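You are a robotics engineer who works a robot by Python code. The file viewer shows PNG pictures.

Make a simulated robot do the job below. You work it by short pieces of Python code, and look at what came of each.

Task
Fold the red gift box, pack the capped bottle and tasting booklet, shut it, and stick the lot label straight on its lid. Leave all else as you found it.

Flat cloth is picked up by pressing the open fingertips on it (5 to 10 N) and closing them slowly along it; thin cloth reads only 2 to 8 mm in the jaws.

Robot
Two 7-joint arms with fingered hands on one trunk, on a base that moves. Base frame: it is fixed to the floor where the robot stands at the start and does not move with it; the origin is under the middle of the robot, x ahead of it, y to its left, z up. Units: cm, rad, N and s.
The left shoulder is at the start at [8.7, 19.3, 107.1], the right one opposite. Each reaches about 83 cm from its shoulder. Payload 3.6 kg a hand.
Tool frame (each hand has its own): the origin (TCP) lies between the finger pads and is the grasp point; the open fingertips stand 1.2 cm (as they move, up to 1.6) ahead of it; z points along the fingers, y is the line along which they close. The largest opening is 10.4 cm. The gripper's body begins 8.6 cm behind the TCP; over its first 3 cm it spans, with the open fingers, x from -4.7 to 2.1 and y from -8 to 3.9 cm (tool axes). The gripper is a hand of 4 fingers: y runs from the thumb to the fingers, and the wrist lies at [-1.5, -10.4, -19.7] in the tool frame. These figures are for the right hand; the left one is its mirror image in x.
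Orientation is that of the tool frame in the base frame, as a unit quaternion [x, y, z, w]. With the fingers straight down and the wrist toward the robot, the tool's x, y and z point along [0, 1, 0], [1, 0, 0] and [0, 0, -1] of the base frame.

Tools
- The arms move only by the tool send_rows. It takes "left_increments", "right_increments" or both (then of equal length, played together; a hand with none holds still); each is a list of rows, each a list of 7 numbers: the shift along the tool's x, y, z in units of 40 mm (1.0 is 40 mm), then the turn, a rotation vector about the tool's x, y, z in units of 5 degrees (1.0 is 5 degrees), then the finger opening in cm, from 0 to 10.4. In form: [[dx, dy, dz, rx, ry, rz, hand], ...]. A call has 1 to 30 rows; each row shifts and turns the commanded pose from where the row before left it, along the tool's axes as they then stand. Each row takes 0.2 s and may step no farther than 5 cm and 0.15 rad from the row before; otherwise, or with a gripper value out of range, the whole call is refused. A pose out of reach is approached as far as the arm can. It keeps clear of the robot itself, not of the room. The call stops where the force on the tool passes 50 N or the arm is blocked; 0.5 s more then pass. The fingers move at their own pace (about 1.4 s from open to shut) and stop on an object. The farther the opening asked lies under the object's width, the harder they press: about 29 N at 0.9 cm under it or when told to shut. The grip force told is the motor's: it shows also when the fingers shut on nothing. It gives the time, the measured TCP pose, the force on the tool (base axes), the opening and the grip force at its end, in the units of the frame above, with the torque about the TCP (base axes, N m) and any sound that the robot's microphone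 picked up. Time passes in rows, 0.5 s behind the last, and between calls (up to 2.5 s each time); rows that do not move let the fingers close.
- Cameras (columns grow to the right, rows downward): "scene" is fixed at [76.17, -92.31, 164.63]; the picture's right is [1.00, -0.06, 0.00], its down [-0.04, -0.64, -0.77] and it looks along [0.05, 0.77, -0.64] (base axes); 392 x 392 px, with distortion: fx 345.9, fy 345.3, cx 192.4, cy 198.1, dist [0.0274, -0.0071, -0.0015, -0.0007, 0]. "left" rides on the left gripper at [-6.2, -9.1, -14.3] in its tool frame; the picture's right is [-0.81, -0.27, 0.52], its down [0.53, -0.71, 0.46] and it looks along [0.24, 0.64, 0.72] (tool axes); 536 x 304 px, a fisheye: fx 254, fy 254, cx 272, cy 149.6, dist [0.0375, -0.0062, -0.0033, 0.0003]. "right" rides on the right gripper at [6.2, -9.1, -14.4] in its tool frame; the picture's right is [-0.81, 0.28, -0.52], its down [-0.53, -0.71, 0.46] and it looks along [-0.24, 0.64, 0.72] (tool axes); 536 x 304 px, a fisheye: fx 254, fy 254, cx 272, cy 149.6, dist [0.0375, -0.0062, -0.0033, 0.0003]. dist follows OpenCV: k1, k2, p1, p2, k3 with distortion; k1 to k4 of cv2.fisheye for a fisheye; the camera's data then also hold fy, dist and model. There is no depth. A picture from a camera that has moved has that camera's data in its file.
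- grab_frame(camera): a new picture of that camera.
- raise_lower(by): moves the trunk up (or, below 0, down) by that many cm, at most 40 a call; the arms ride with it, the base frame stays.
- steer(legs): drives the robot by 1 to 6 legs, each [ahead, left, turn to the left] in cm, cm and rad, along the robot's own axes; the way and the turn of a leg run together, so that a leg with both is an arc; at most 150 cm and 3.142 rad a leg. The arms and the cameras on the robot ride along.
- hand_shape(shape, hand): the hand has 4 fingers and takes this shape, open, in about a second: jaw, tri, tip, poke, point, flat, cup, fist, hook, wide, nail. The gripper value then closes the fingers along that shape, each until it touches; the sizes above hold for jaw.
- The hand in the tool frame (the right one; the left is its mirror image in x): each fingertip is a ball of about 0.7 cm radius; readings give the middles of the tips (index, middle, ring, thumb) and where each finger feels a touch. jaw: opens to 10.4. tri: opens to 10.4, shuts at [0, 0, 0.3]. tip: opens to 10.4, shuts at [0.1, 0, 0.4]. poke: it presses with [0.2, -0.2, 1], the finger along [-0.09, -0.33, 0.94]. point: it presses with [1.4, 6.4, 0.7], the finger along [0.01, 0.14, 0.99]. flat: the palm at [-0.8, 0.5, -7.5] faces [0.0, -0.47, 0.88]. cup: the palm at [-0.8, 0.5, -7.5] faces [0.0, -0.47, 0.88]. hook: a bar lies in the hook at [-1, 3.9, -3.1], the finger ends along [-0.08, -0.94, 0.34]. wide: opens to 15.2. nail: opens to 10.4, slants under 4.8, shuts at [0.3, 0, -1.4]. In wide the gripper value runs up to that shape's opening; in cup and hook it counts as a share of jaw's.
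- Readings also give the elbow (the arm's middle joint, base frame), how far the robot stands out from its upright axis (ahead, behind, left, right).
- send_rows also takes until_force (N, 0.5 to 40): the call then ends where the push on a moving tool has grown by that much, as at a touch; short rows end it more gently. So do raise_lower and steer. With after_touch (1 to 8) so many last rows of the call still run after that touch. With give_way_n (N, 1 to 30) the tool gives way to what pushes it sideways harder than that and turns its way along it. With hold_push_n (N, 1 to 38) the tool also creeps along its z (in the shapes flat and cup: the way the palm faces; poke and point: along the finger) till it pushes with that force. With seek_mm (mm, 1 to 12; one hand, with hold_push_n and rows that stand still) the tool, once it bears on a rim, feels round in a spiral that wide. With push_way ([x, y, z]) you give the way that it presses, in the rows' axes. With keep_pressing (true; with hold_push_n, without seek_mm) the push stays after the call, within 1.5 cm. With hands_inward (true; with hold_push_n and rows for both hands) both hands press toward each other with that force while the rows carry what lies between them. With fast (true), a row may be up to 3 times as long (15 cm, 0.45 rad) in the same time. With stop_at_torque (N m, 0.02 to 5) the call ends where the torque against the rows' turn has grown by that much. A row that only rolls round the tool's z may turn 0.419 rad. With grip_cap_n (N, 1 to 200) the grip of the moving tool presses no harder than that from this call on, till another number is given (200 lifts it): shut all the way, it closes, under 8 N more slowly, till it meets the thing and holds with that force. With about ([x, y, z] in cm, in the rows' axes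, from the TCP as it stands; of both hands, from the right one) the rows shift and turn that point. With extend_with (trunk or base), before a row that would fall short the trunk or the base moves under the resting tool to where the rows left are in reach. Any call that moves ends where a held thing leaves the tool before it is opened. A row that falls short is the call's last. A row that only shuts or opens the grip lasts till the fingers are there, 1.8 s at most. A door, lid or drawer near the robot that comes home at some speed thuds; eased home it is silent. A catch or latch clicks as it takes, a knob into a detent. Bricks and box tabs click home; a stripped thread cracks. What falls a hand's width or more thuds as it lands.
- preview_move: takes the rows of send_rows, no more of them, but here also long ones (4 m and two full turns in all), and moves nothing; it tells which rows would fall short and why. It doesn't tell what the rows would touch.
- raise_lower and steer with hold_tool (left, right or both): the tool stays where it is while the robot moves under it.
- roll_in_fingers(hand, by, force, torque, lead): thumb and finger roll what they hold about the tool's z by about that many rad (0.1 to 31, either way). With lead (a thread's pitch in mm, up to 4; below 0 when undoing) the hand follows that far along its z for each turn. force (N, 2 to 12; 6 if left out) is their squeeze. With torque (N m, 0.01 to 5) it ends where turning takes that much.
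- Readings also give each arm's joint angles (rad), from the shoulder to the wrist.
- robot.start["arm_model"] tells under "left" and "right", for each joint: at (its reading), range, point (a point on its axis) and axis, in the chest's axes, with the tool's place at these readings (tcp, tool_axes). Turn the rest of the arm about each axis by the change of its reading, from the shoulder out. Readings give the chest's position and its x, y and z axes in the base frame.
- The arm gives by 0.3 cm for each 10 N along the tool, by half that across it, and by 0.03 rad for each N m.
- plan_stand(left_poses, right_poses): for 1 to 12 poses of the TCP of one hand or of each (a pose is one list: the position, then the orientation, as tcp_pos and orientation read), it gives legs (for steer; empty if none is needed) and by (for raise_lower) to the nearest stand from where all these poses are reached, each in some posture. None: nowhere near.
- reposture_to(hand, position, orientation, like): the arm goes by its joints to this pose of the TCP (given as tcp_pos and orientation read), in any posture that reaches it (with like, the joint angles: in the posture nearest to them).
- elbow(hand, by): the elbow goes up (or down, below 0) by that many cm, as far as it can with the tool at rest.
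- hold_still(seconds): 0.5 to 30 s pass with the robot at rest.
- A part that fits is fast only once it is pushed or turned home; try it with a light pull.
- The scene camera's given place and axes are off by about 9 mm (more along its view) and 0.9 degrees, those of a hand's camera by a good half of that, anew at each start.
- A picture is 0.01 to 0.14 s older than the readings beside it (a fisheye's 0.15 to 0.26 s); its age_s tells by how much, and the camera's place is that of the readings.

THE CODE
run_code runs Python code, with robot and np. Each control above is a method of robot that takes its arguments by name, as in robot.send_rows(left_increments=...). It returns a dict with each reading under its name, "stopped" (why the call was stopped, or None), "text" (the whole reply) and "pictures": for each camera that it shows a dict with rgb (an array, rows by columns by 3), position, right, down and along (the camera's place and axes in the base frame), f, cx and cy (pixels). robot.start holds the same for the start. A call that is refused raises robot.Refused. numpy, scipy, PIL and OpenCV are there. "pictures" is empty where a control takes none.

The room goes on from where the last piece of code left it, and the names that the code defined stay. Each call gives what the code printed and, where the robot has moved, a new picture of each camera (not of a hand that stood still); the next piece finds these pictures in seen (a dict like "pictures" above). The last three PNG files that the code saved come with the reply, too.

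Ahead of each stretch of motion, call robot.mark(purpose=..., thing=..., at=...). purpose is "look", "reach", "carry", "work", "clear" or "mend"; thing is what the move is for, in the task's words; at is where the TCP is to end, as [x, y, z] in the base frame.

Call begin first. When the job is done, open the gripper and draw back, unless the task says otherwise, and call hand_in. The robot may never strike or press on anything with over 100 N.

Request:
begin()

```text
The code runs in /workdir/runs/start0.
time_s: 0.0
left_tcp_pos: [36.34, 45.4, 109.77]
left_orientation: [0.707, 0.707, 0.0, 0.0]
left_force: [0.4, -0.6, 0.1]
left_torque: [-0.01, 0.02, 0.01]
left_width: 10.37
left_grasp_force: 0.1
left_shape: jaw
left_fingertips: [[-0.6, 5.77, 0.34], [1.08, 5.84, 0.37], [2.8, 5.95, -0.07], [-0.02, -5.94, 0.15]]
left_joint angles: [0.578, 1.442, 0.998, 1.906, 1.581, -1.915, 0.241]
left_elbow: [10.39, 50.72, 105.51]
right_tcp_pos: [42.01, 1.38, 106.97]
right_orientation: [0.707, 0.707, 0.0, 0.0]
right_force: [0.1, 0.5, 0.8]
right_torque: [0.02, -0.02, -0.02]
right_width: 10.35
right_grasp_force: 0.1
right_shape: jaw
right_fingertips: [[0.67, 5.77, 0.31], [-1.1, 5.96, 0.42], [-2.82, 5.93, 0.04], [-0.01, -5.84, 0.25]]
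right_joint angles: [2.443, 0.316, -1.129, 2.068, 1.393, -2.011, 1.634]
right_elbow: [37.69, -26.4, 116.71]
trunk travel left (down, up): [-30.0, 23.6]
robot x, y, heading: [-0.26, -0.03, -0.002]
stands out: [49.6, 28.4, 57.2, 33.1]
chest position: [7.01, 0.03, 108.17]
chest axes: [[0.8266, 0.0, -0.5628], [0.0, 1.0, 0.0], [0.5628, 0.0, 0.8266]]
at 0 s; pictures: scene, right, left
```

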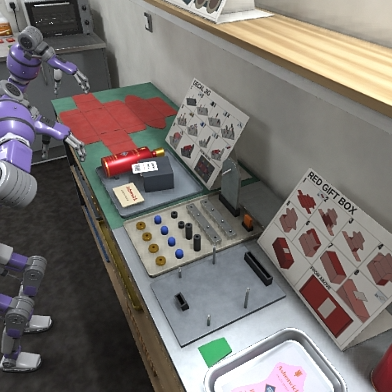

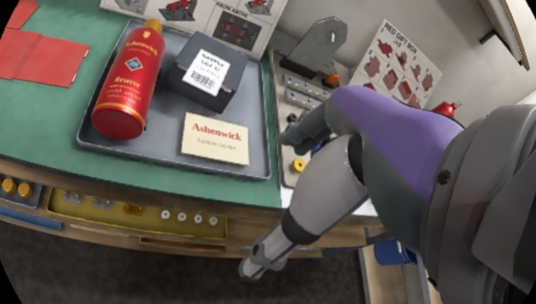

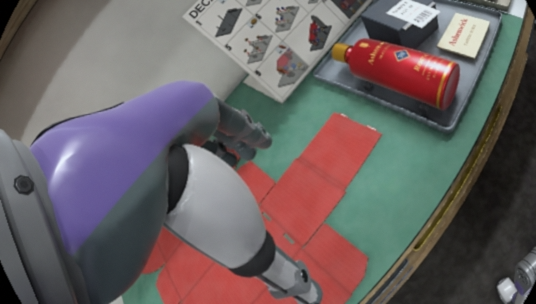

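```python
from PIL import Image
import cv2, os
print(os.getcwd())
print({k:(v if k not in('pictures',) else None) for k,v in robot.start.items() if k!='text'})
for k,p in robot.start['pictures'].items():
    print(k,{a:(b if a!='rgb' else b.shape) for a,b in p.items()})
def up(rgb,name,s=3,box=None):
    im=Image.fromarray(rgb)
    if box: im=im.crop(box)
    im=im.resize((int(im.width*s),int(im.height*s)),Image.LANCZOS); im.save(name)
P=robot.start['pictures']
up(P['scene']['rgb'],'s1.png',4,(0,0,280,260))
up(P['scene']['rgb'],'s2.png',7,(245,160,392,360))
up(P['left']['rgb'],'s3.png',3)
```

```text
/workdir/runs/start0
{'stopped': None, 'time_s': 0.0, 'left_tcp_pos': [36.34, 45.4, 109.77], 'left_orientation': [0.707, 0.707, 0.0, 0.0], 'left_force': [0.4, -0.6, 0.1], 'left_torque': [-0.01, 0.02, 0.01], 'left_width': 10.37, 'left_grasp_force': 0.1, 'left_shape': 'jaw', 'left_fingertips': [[-0.6, 5.77, 0.34], [1.08, 5.84, 0.37], [2.8, 5.95, -0.07], [-0.02, -5.94, 0.15]], 'left_joint angles': [0.578, 1.442, 0.998, 1.906, 1.581, -1.915, 0.241], 'left_elbow': [10.39, 50.72, 105.51], 'right_tcp_pos': [42.01, 1.38, 106.97], 'right_orientation': [0.707, 0.707, 0.0, 0.0], 'right_force': [0.1, 0.5, 0.8], 'right_torque': [0.02, -0.02, -0.02], 'right_width': 10.35, 'right_grasp_force': 0.1, 'right_shape': 'jaw', 'right_fingertips': [[0.67, 5.77, 0.31], [-1.1, 5.96, 0.42], [-2.82, 5.93, 0.04], [-0.01, -5.84, 0.25]], 'right_joint angles': [2.443, 0.316, -1.129, 2.068, 1.393, -2.011, 1.634], 'right_elbow': [37.69, -26.4, 116.71], 'trunk travel left (down, up)': [-30.0, 23.6], 'robot x, y, heading': [-0.26, -0.03, -0.002], 'stands out': [49.6, 28.4, 57.2, 33.1], 'chest position': [7.01, 0.03, 108.17], 'chest axes': [[0.8266, 0.0, -0.5628], [0.0, 1.0, 0.0], [0.5628, 0.0, 0.8266]], 'pictures':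 None, 'arm_model': {'left': {'at': [0.57788, 1.44199, 0.99868, 1.9059, 1.58162, -1.9141, 0.24051], 'range': [[-1.15192, 2.96706], [-0.40143, 2.56563], [-2.56563, 2.56563], [0.03491, 2.51327], [-2.86234, 2.86234], [-2.00713, 2.00713], [-3.00197, 3.00197]], 'point': [[2.0, 12.46, 0.0], [2.0, 19.26, 0.0], [2.66, 28.54, -1.01], [4.18, 50.52, -0.46], [4.14, 51.29, 9.18], [3.66, 46.89, 28.26], [8.86, 46.89, 26.49]], 'axis': [[0.0, -1.0, 0.0], [0.8376, 0.0, 0.5463], [-0.0702, -0.9917, 0.1076], [0.9975, -0.0695, 0.0096], [0.025, 0.2242, -0.9742], [-0.0765, -0.9712, -0.2255], [-0.947, 0.0, 0.3212]], 'slides': [False, False, False, False, False, False, False], 'tcp': [23.39, 45.39, 17.84], 'tool_axes': [[0.0, 1.0, 0.0], [0.8265, 0.0, 0.563], [0.563, 0.0, -0.8265]]}, 'right': {'at': [2.44398, 0.3166, -1.12958, 2.06804, 1.39277, -2.00992, 1.63433], 'range': [[-1.15192, 2.96706], [-0.40143, 2.56563], [-2.56563, 2.56563], [0.03491, 2.51327], [-2.86234, 2.86234], [-2.00713, 2.00713], [-3.00197, 3.00197]], 'point': [[2.0, -12.46, 0.0], [2.0, -19.26, 0.0], [7.71, -22.18, 6.82], [20.62, -26.47, 24.15], [18.11, -17.74, 27.47], [9.89, -0.04, 29.1], [15.09, -0.05, 27.33]], 'axis': [[0.0, -1.0, 0.0], [0.7664, 0.0, -0.6423], [0.6104, -0.3113, 0.7283], [-0.7784, -0.4058, 0.4789], [-0.4199, 0.9037, 0.0833], [0.3214, 0.0622, 0.9449], [0.9468, -0.001, -0.322]], 'slides': [False, False, False, False, False, False, False], 'tcp': [29.62, 1.44, 18.67], 'tool_axes': [[0.0013, 1.0, 0.0009], [0.8269, -0.0016, 0.5623], [0.5623, 0.0, -0.8269]]}}}
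scene {'position': array([ 76.17, -92.31, 164.63]), 'right': array([ 0.9979, -0.0642,  0.    ]), 'down': array([-0.0409, -0.6358, -0.7708]), 'along': array([ 0.0495,  0.7692, -0.6371]), 'f': 345.9, 'cx': 192.4, 'cy': 198.1, 'fy': 345.3, 'dist': array([ 0.0274, -0.0071, -0.0015, -0.0007,  0.    ]), 'model': 'radial', 'age_s': 0.098, 'rgb': (392, 392, 3)}
right {'position': array([ 32.92,   7.82, 121.37]), 'right': array([ 0.2739, -0.8113,  0.5165]), 'down': array([-0.7147, -0.531 , -0.4551]), 'along': array([ 0.6436, -0.2444, -0.7253]), 'f': 254.0, 'cx': 272.0, 'cy': 149.6, 'fy': 254.0, 'dist': array([ 0.0375, -0.0062, -0.0033,  0.0003]), 'model': 'fisheye', 'age_s': 0.184, 'rgb': (304, 536, 3)}
left {'position': array([ 27.29,  39.09, 124.01]), 'right': array([-0.2745, -0.8106, -0.5173]), 'down': array([-0.713 ,  0.5326, -0.4563]), 'along': array([ 0.6453,  0.2436, -0.724 ]), 'f': 254.0, 'cx': 272.0, 'cy': 149.6, 'fy': 254.0, 'dist': array([ 0.0375, -0.0062, -0.0033,  0.0003]), 'model': 'fisheye', 'age_s': 0.231, 'rgb': (304, 536, 3)}
at 0 s; pictures: s1.png, s2.png, s3.png
```

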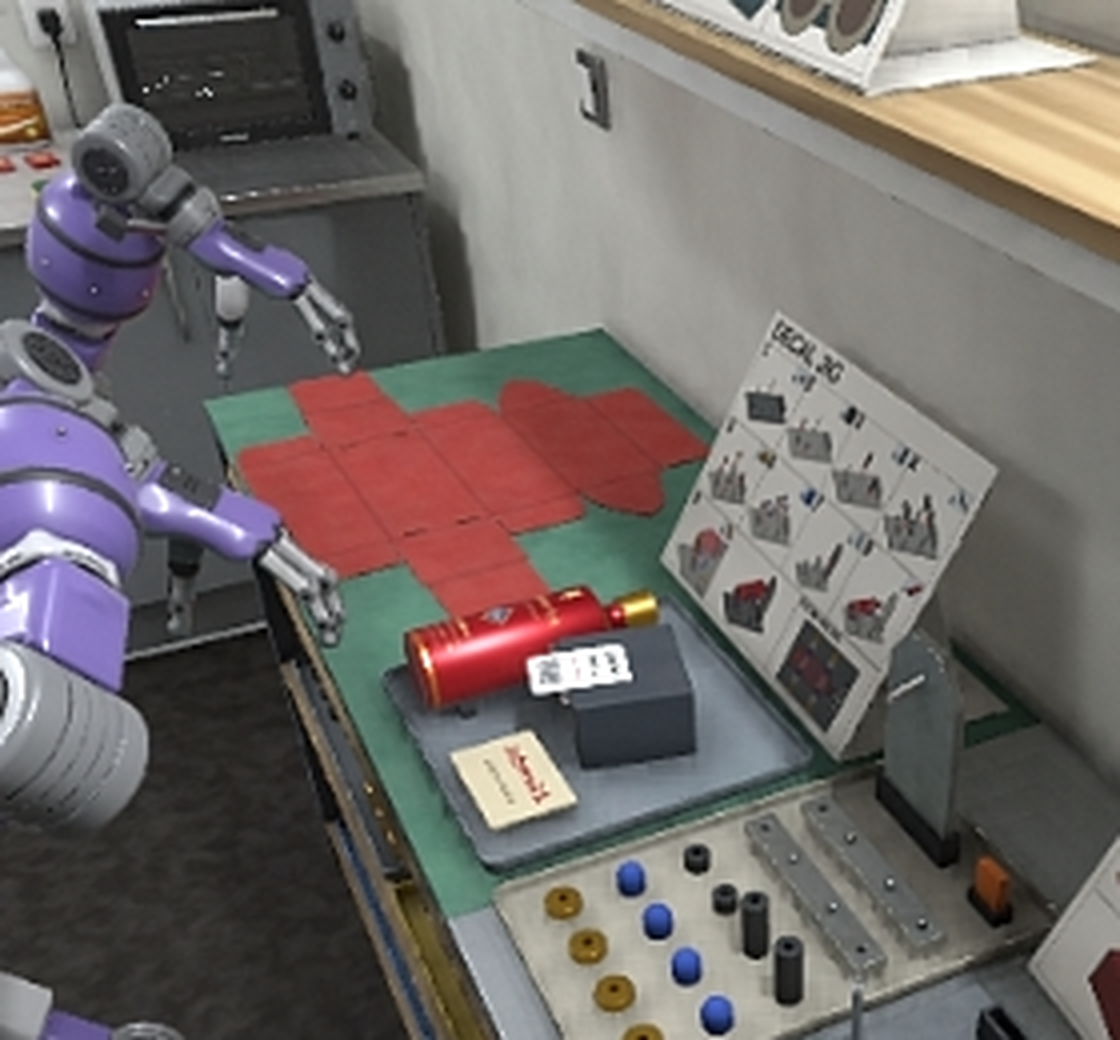

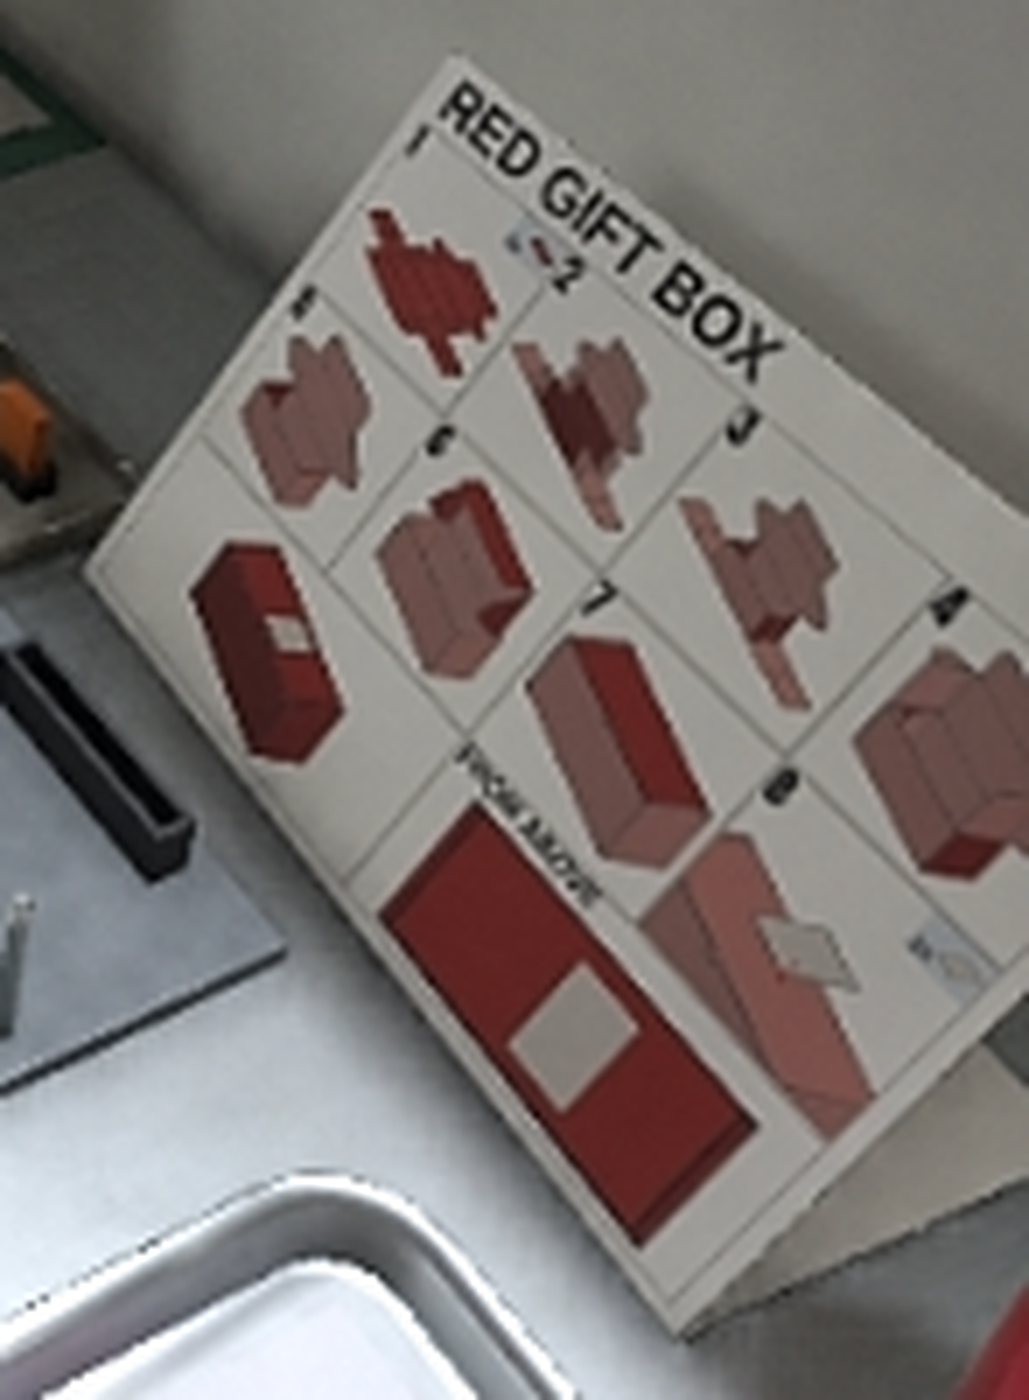

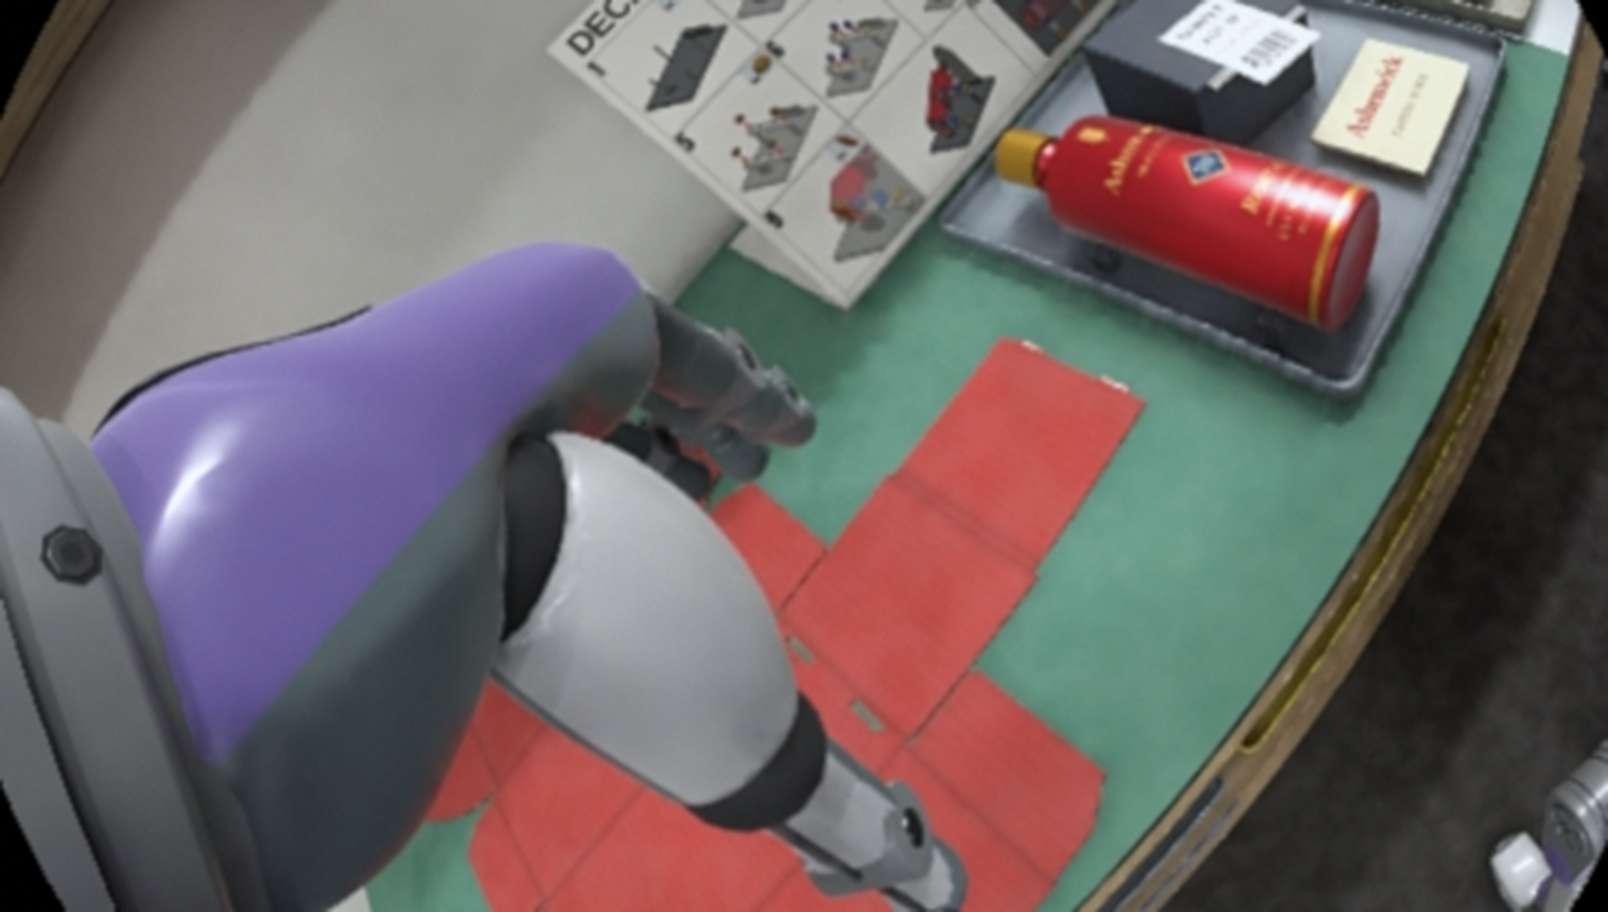

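```python
def avg(cam,n=6):
    ims=[];p=None
    for i in range(n):
        r=robot.grab_frame(camera=cam); p=r['pictures'][cam]; ims.append(p['rgb'].astype(float))
    q=dict(p); q['rgb']=np.clip(np.mean(ims,0),0,255).astype(np.uint8); return q
S0=avg('scene',10); R0=avg('right',6); L0=avg('left',6)
up(S0['rgb'],'s1.png',9,(40,70,200,175))
up(R0['rgb'],'s2.png',4,(0,0,340,240))
up(R0['rgb'],'s3.png',9,(335,10,460,130))
```

```text
at 0 s; pictures: s1.png, s2.png, s3.png
```

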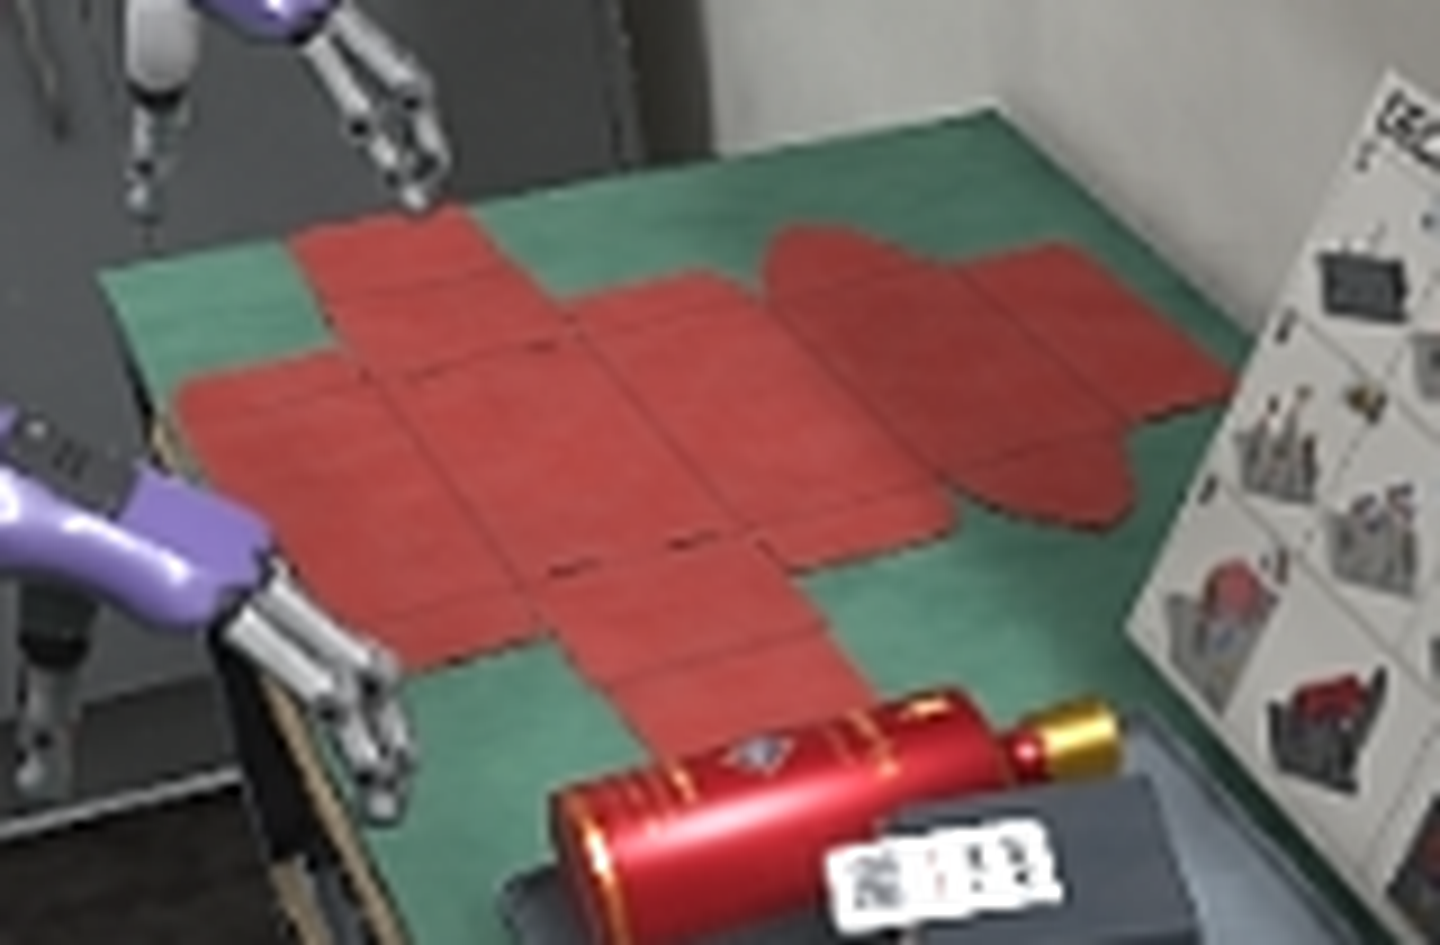

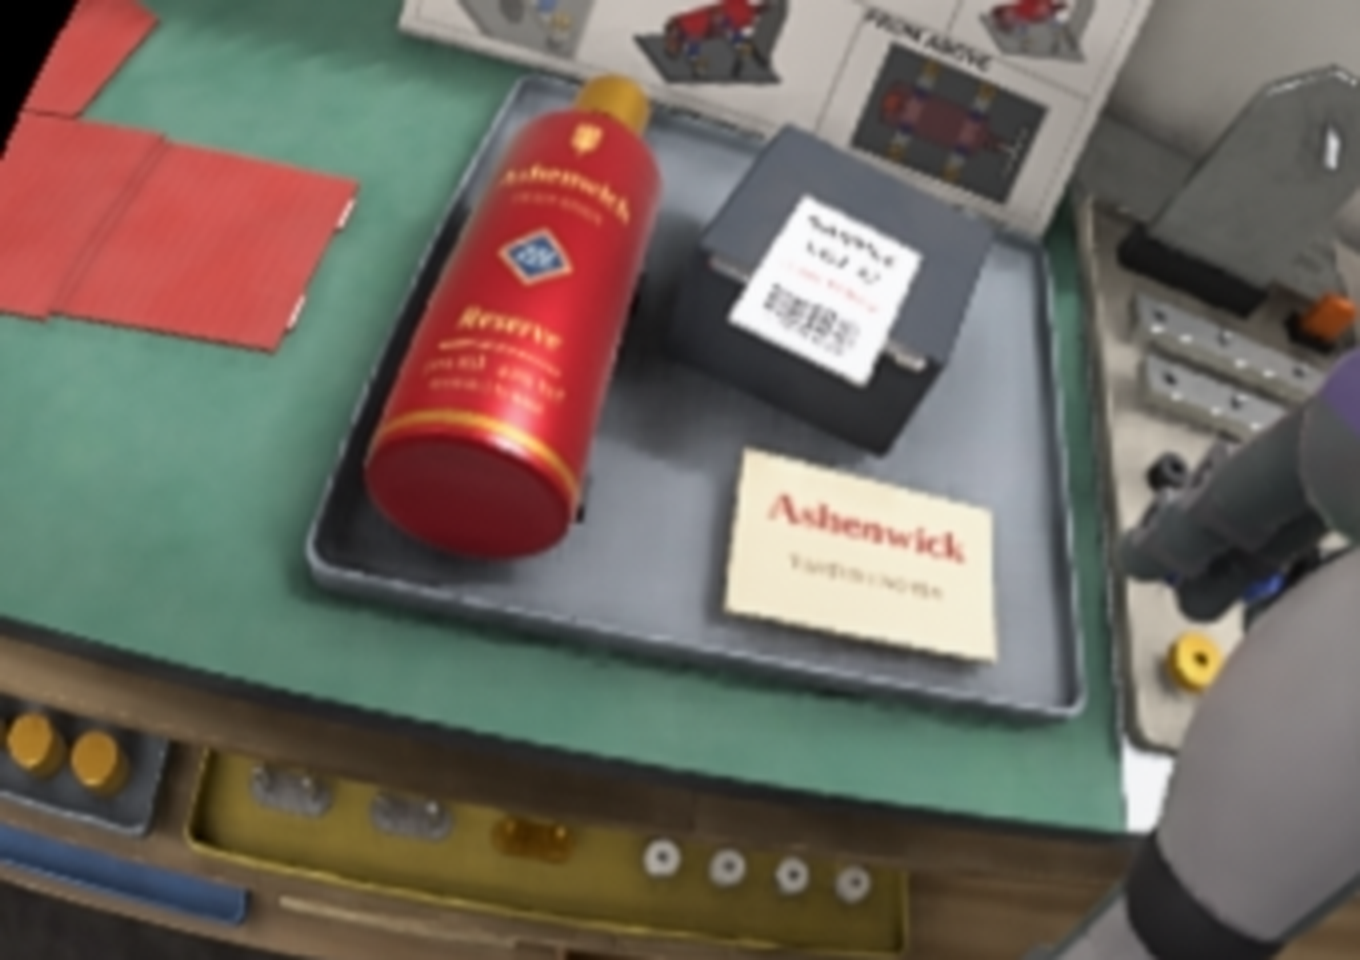

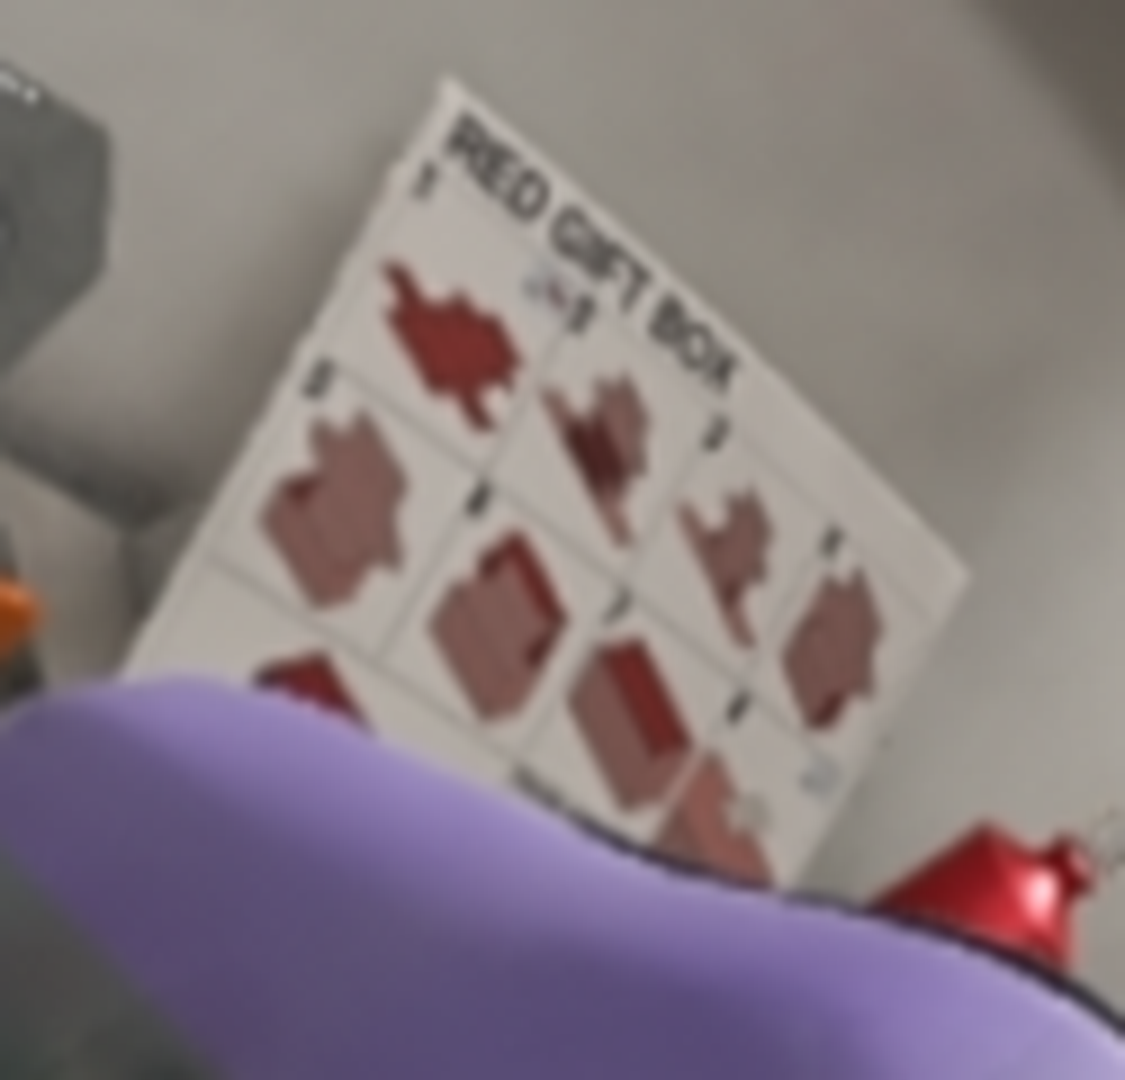

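```python
from scipy.spatial.transform import Rotation as Rot
from scipy.optimize import least_squares
def camR(p): return np.array([p['right'],p['down'],p['along']])
def proj(p,X):
    X=np.atleast_2d(np.array(X,float)); c=(X-p['position'])@camR(p).T
    d=p['dist']
    if p['model']=='fisheye':
        r=np.hypot(c[:,0],c[:,1])+1e-12; th=np.arctan2(r,c[:,2])
        td=th*(1+d[0]*th**2+d[1]*th**4+d[2]*th**6+d[3]*th**8)
        return np.stack([p['cx']+p['f']*td*c[:,0]/r,p['cy']+p['fy']*td*c[:,1]/r],1)
    x=c[:,0]/c[:,2];y=c[:,1]/c[:,2];r2=x*x+y*y
    k=1+d[0]*r2+d[1]*r2**2+d[4]*r2**3
    xd=x*k+2*d[2]*x*y+d[3]*(r2+2*x*x); yd=y*k+d[2]*(r2+2*y*y)+2*d[3]*x*y
    return np.stack([p['cx']+p['f']*xd,p['cy']+p['fy']*yd],1)
def ray(p,u,v):
    d=p['dist']; x=(u-p['cx'])/p['f']; y=(v-p['cy'])/p['fy']
    if p['model']=='fisheye':
        td=np.hypot(x,y)+1e-12; th=td
        for i in range(20): th=td/(1+d[0]*th**2+d[1]*th**4+d[2]*th**6+d[3]*th**8)
        c=np.array([np.sin(th)*x/td,np.sin(th)*y/td,np.cos(th)])
    else:
        K=np.array([[p['f'],0,p['cx']],[0,p['fy'],p['cy']],[0,0,1]])
        q=cv2.undistortPoints(np.array([[[u,v]]],float),K,np.array(d))[0,0]; c=np.array([q[0],q[1],1])
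    c=c@camR(p); return c/np.linalg.norm(c)
def onz(p,u,v,z):
    r=ray(p,u,v); return p['position']+r*(z-p['position'][2])/r[2]
def tri(obs):
    A=np.zeros((3,3));b=np.zeros(3)
    for p,u,v in obs:
        r=ray(p,u,v);M=np.eye(3)-np.outer(r,r);A+=M;b+=M@p['position']
    X=np.linalg.solve(A,b)
    return X,[np.round(proj(p,X)[0]-[u,v],1) for p,u,v in obs]
def px(x,y,s,box=(0,0)): return ((x+.5)/s-.5+box[0],(y+.5)/s-.5+box[1])
np.set_printoptions(precision=2,suppress=True,linewidth=150)
sS=lambda x,y:(S0,*px(x,y,9,(40,70))); sR=lambda x,y:(R0,*px(x,y,4)); sL=lambda x,y:(L0,*px(x,y,3))
print('inner wall corner near',tri([sR(274,351),sL(1146,403)]))
print('inner wall corner far',tri([sR(359,183),sL(1005,338)]))
print('outer far',tri([sR(165,134),sL(889,477),sS(828,622)]))
print('outer near',tri([sR(47,320),sL(1038,578),sS(604,690)]))
print('card corner',tri([sR(402,30),sL(847,309),sS(1127,630)]))
s4=lambda x,y:(S0,*px(x,y,4))
print('booklet',tri([sR(745,449),sL(1366,41) if 0 else sL(1313,139),s4(530,731)]))
print('booklet',tri([sR(993,510),sL(1366,41),s4(578,804)]))
print('booklet',tri([sR(996,660),sL(1468,61),s4(493,829)]))
print('booklet',tri([sR(725,610),sL(1424,173),s4(450,752)]))
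print('label',tri([sR(729,319),sL(1262,83),s4(527,657)]))
print('label',tri([sR(862,385),sL(1319,35),s4(532,696)]))
print('label',tri([sR(806,196),sL(1160,37),s4(624,643)]))
print('label',tri([sR(922,256),s4(632,680)]))
# card rectification
src=np.array([px(455,58,7,(245,160)),px(85,572,7,(245,160)),px(680,1338,7,(245,160))])
print(src)
Xa=tri([(S0,*px(455,58,7,(245,160))),(R0,*px(447,75,9,(335,10)))]);print(Xa)
```

```text
inner wall corner near (array([51.52, 32.3 , 85.04]), [array([-1.4,  2.5]), array([-1.6, -2.1])])
inner wall corner far (array([61.64, 37.03, 84.92]), [array([-0.7,  1.3]), array([-0.9, -1.2])])
outer far (array([57.48, 48.32, 84.61]), [array([-2.1,  1. ]), array([-0.7, -2.2]), array([0.2, 0.4])])
outer near (array([46.45, 43.19, 84.04]), [array([-1.4,  2.1]), array([-3.2, -3.4]), array([-0.7,  0.6])])
card corner (array([72.6 , 45.52, 85.15]), [array([-1. , -1.1]), array([ 0.4, -0.6]), array([0.1, 0.6])])
booklet (array([59.87, 12.36, 86.85]), [array([2.5, 2.4]), array([-3.8, -0.1]), array([-1.3, -0.2])])
booklet (array([64.84,  1.52, 86.8 ]), [array([2.7, 2.4]), array([-3.5,  0.4]), array([-1.2, -0.3])])
booklet (array([57.62, -1.62, 87.08]), [array([4.1, 2.4]), array([-4.4,  1.1]), array([-1.8, -0.4])])
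booklet (array([52.69,  9.29, 87.  ]), [array([2.4, 2.3]), array([-4.7, -0.7]), array([-1.8,  0.1])])
label (array([60.16, 15.35, 93.  ]), [array([2.4, 0.6]), array([-2.5,  0.5]), array([-1.1,  0.1])])
label (array([61.04,  9.47, 92.97]), [array([3.2, 1.7]), array([-2.8,  1.2]), array([-1.1, -0.4])])
label (array([69.  , 16.72, 93.2 ]), [array([3. , 0.1]), array([-2.5,  1.2]), array([-1.2,  0.3])])
label (array([70.22, 11.48, 92.7 ]), [array([ 0. , -0.2]), array([-0. ,  0.1])])
[[309.57 167.86]
 [256.71 241.29]
 [341.71 350.71]]
(array([113.85, -14.76, 109.31]), [array([-0.2,  0.8]), array([ 0.2, -0.7])])
at 0 s; pictures: none, as the robot has not moved
```

```python
from PIL import ImageDraw
def ortho(p,z,xr,yr,s=14,name=None,grid=5):
    # picture: up = +x , left = +y
    xs=np.arange(xr[1],xr[0],-1/s); ys=np.arange(yr[1],yr[0],-1/s)
    Y,X=np.meshgrid(ys,xs); Pn=np.stack([X.ravel(),Y.ravel(),np.full(X.size,z)],1)
    uv=proj(p,Pn).astype(np.float32).reshape(X.shape+(2,))
    im=cv2.remap(p['rgb'],uv[...,0],uv[...,1],cv2.INTER_CUBIC)
    im=Image.fromarray(im); d=ImageDraw.Draw(im,'RGBA')
    if grid:
        for x in range(int(np.ceil(xr[0]/grid))*grid,int(xr[1])+1,grid):
            v=(xr[1]-x)*s; d.line([(0,v),(im.width,v)],fill=(255,255,0,70)); d.text((2,v-11),str(x),fill=(255,255,0,255))
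        for y in range(int(np.ceil(yr[0]/grid))*grid,int(yr[1])+1,grid):
            u=(yr[1]-y)*s; d.line([(u,0),(u,im.height)],fill=(255,255,0,70)); d.text((u+2,2),str(y),fill=(255,255,0,255))
    if name: im.save(name)
    return im
ortho(S0,84.5,(10,105),(-10,115),11,'s1.png')
ortho(L0,84.5,(10,105),(-10,115),11,'s2.png')
# card
c=np.array([px(455,58,7,(245,160)),px(85,572,7,(245,160)),px(680,1338,7,(245,160))])
# 4th from line intersection
a1,a2=np.array(px(455,58,7,(245,160))),np.array(px(1029,518,7,(245,160)))
b1,b2=np.array(px(680,1338,7,(245,160))),np.array(px(1029,1010,7,(245,160)))
t=np.linalg.solve(np.array([a2-a1,b1-b2]).T,b1-a1); c4=a1+t[0]*(a2-a1)
H=cv2.getPerspectiveTransform(np.float32([c[0],c4,c[2],c[1]]),np.float32([[0,0],[1300,0],[1300,1100],[0,1100]]))
Image.fromarray(cv2.warpPerspective(S0['rgb'],H,(1300,1100),flags=cv2.INTER_CUBIC)).save('s3.png')
```

```text
at 0 s; pictures: s1.png, s2.png, s3.png
```

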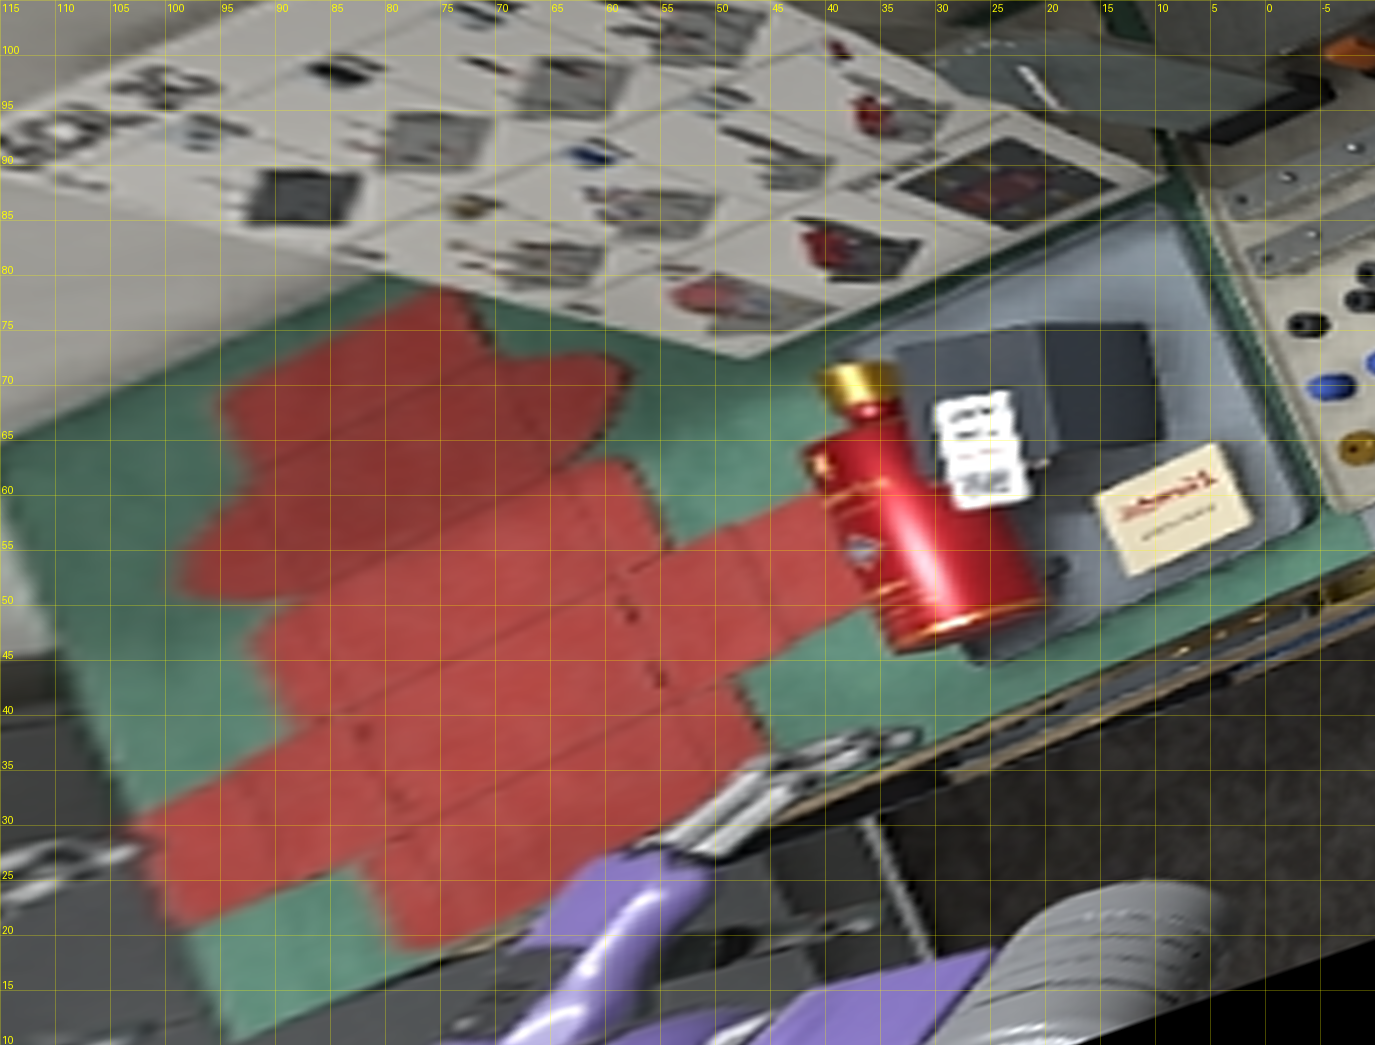

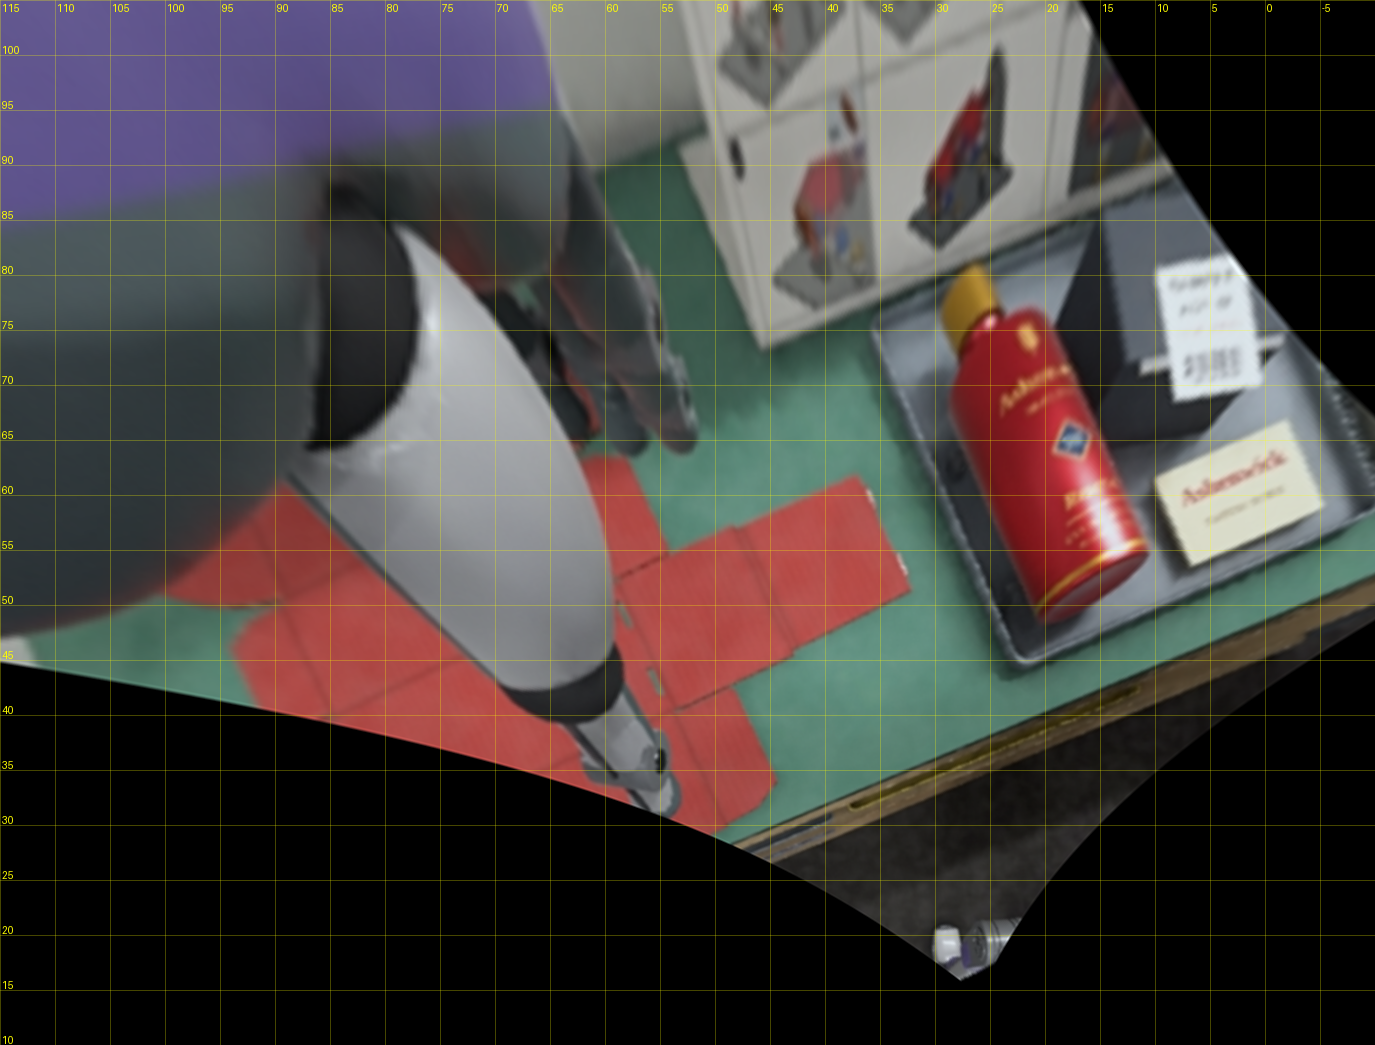

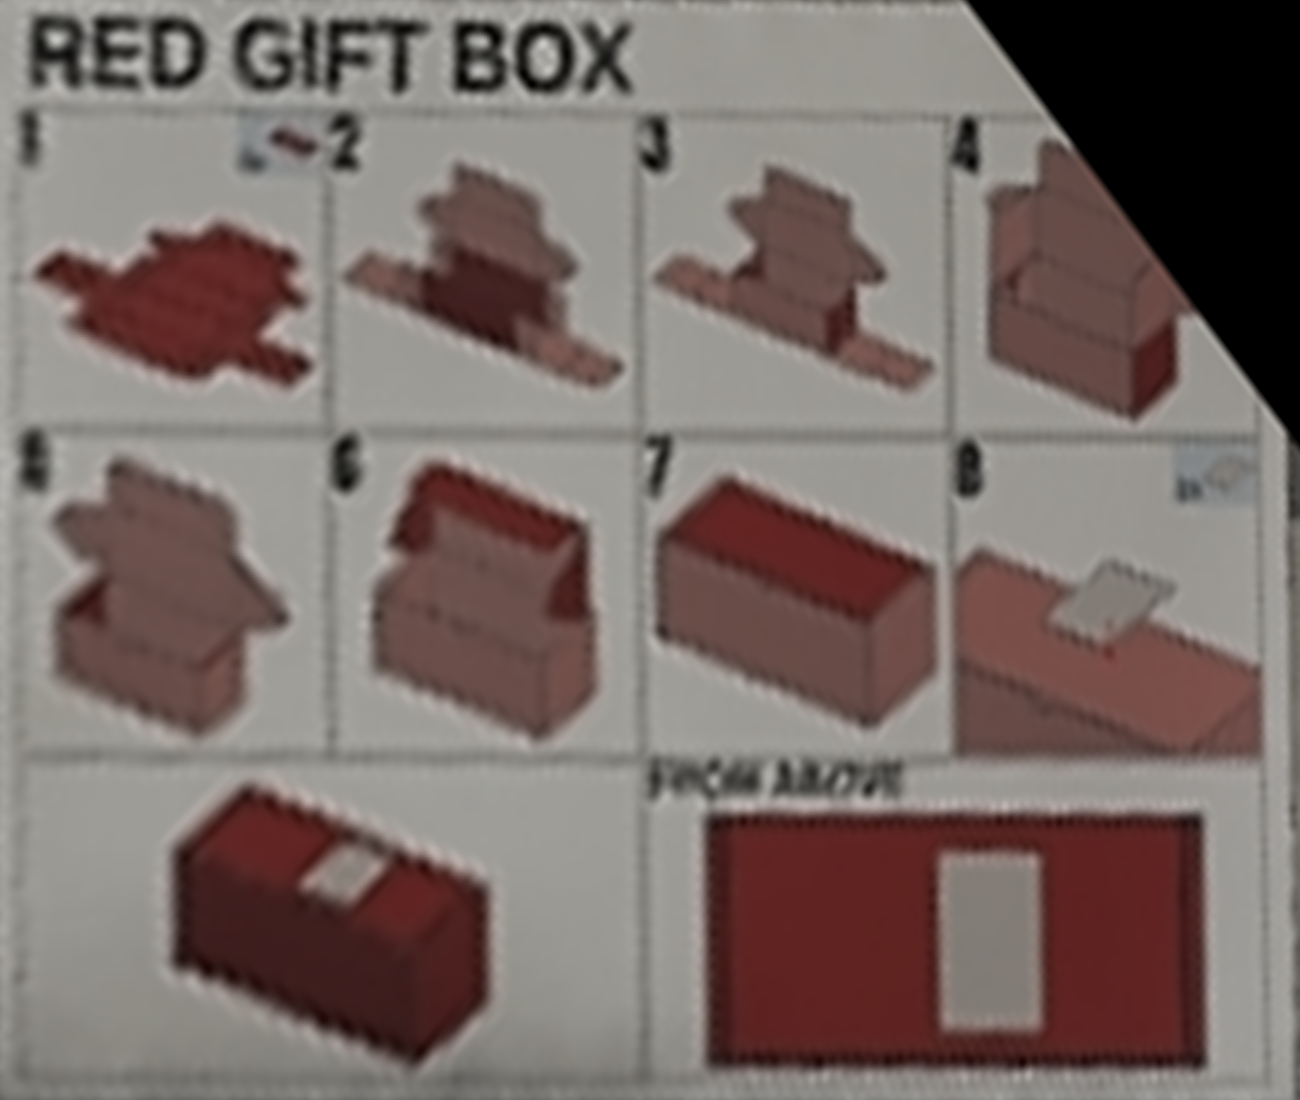

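```python
def pose(r,h): return np.array(r[h+'_tcp_pos'],float),Rot.from_quat(r[h+'_orientation'])
def tips(r,h):
    p,R=pose(r,h); return p+R.apply(np.array(r[h+'_fingertips']))
def show(p,name,s=3,box=None,pts=None,lines=None,rad=None):
    im=Image.fromarray(p['rgb'])
    if box is None: box=(0,0,im.width,im.height)
    im=im.crop(box); im=im.resize((int(im.width*s),int(im.height*s)),Image.BICUBIC); d=ImageDraw.Draw(im)
    f=lambda X:(proj(p,X)-box[:2]+.5)*s-.5
    if pts is not None:
        for X in np.atleast_2d(pts):
            q=f(X)[0]; rr=3 if rad is None else rad*p['f']/np.linalg.norm(X-p['position'])*s
            d.ellipse([q[0]-rr,q[1]-rr,q[0]+rr,q[1]+rr],outline=(0,255,255))
    if lines is not None:
        for a,b in lines:
            Xs=np.linspace(a,b,14); 
            if (((Xs-p['position'])@p['along'])<0.5).any(): continue
            q=f(Xs); d.line([tuple(x) for x in q],fill=(0,255,255))
    if name: im.save(name)
    return im
st=robot.start
show(S0,'s1.png',12,(30,70,120,175),np.vstack([tips(st,'left'),tips(st,'right')]),rad=.7)
show(L0,'s2.png',5,(170,80,370,304),tips(st,'left'),rad=.7)
show(R0,'s3.png',5,(200,80,400,304),tips(st,'right'),rad=.7)
print(onz(S0,40,163,0),onz(S0,65,158,0), onz(S0,106,46,90),onz(S0,0,58,90))
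```

```text
[-36.6  161.16   0.  ] [-17.38 167.79   0.  ] [ 31.55 171.52  90.  ] [-33.13 147.88  90.  ]
at 0 s; pictures: s1.png, s2.png, s3.png
```

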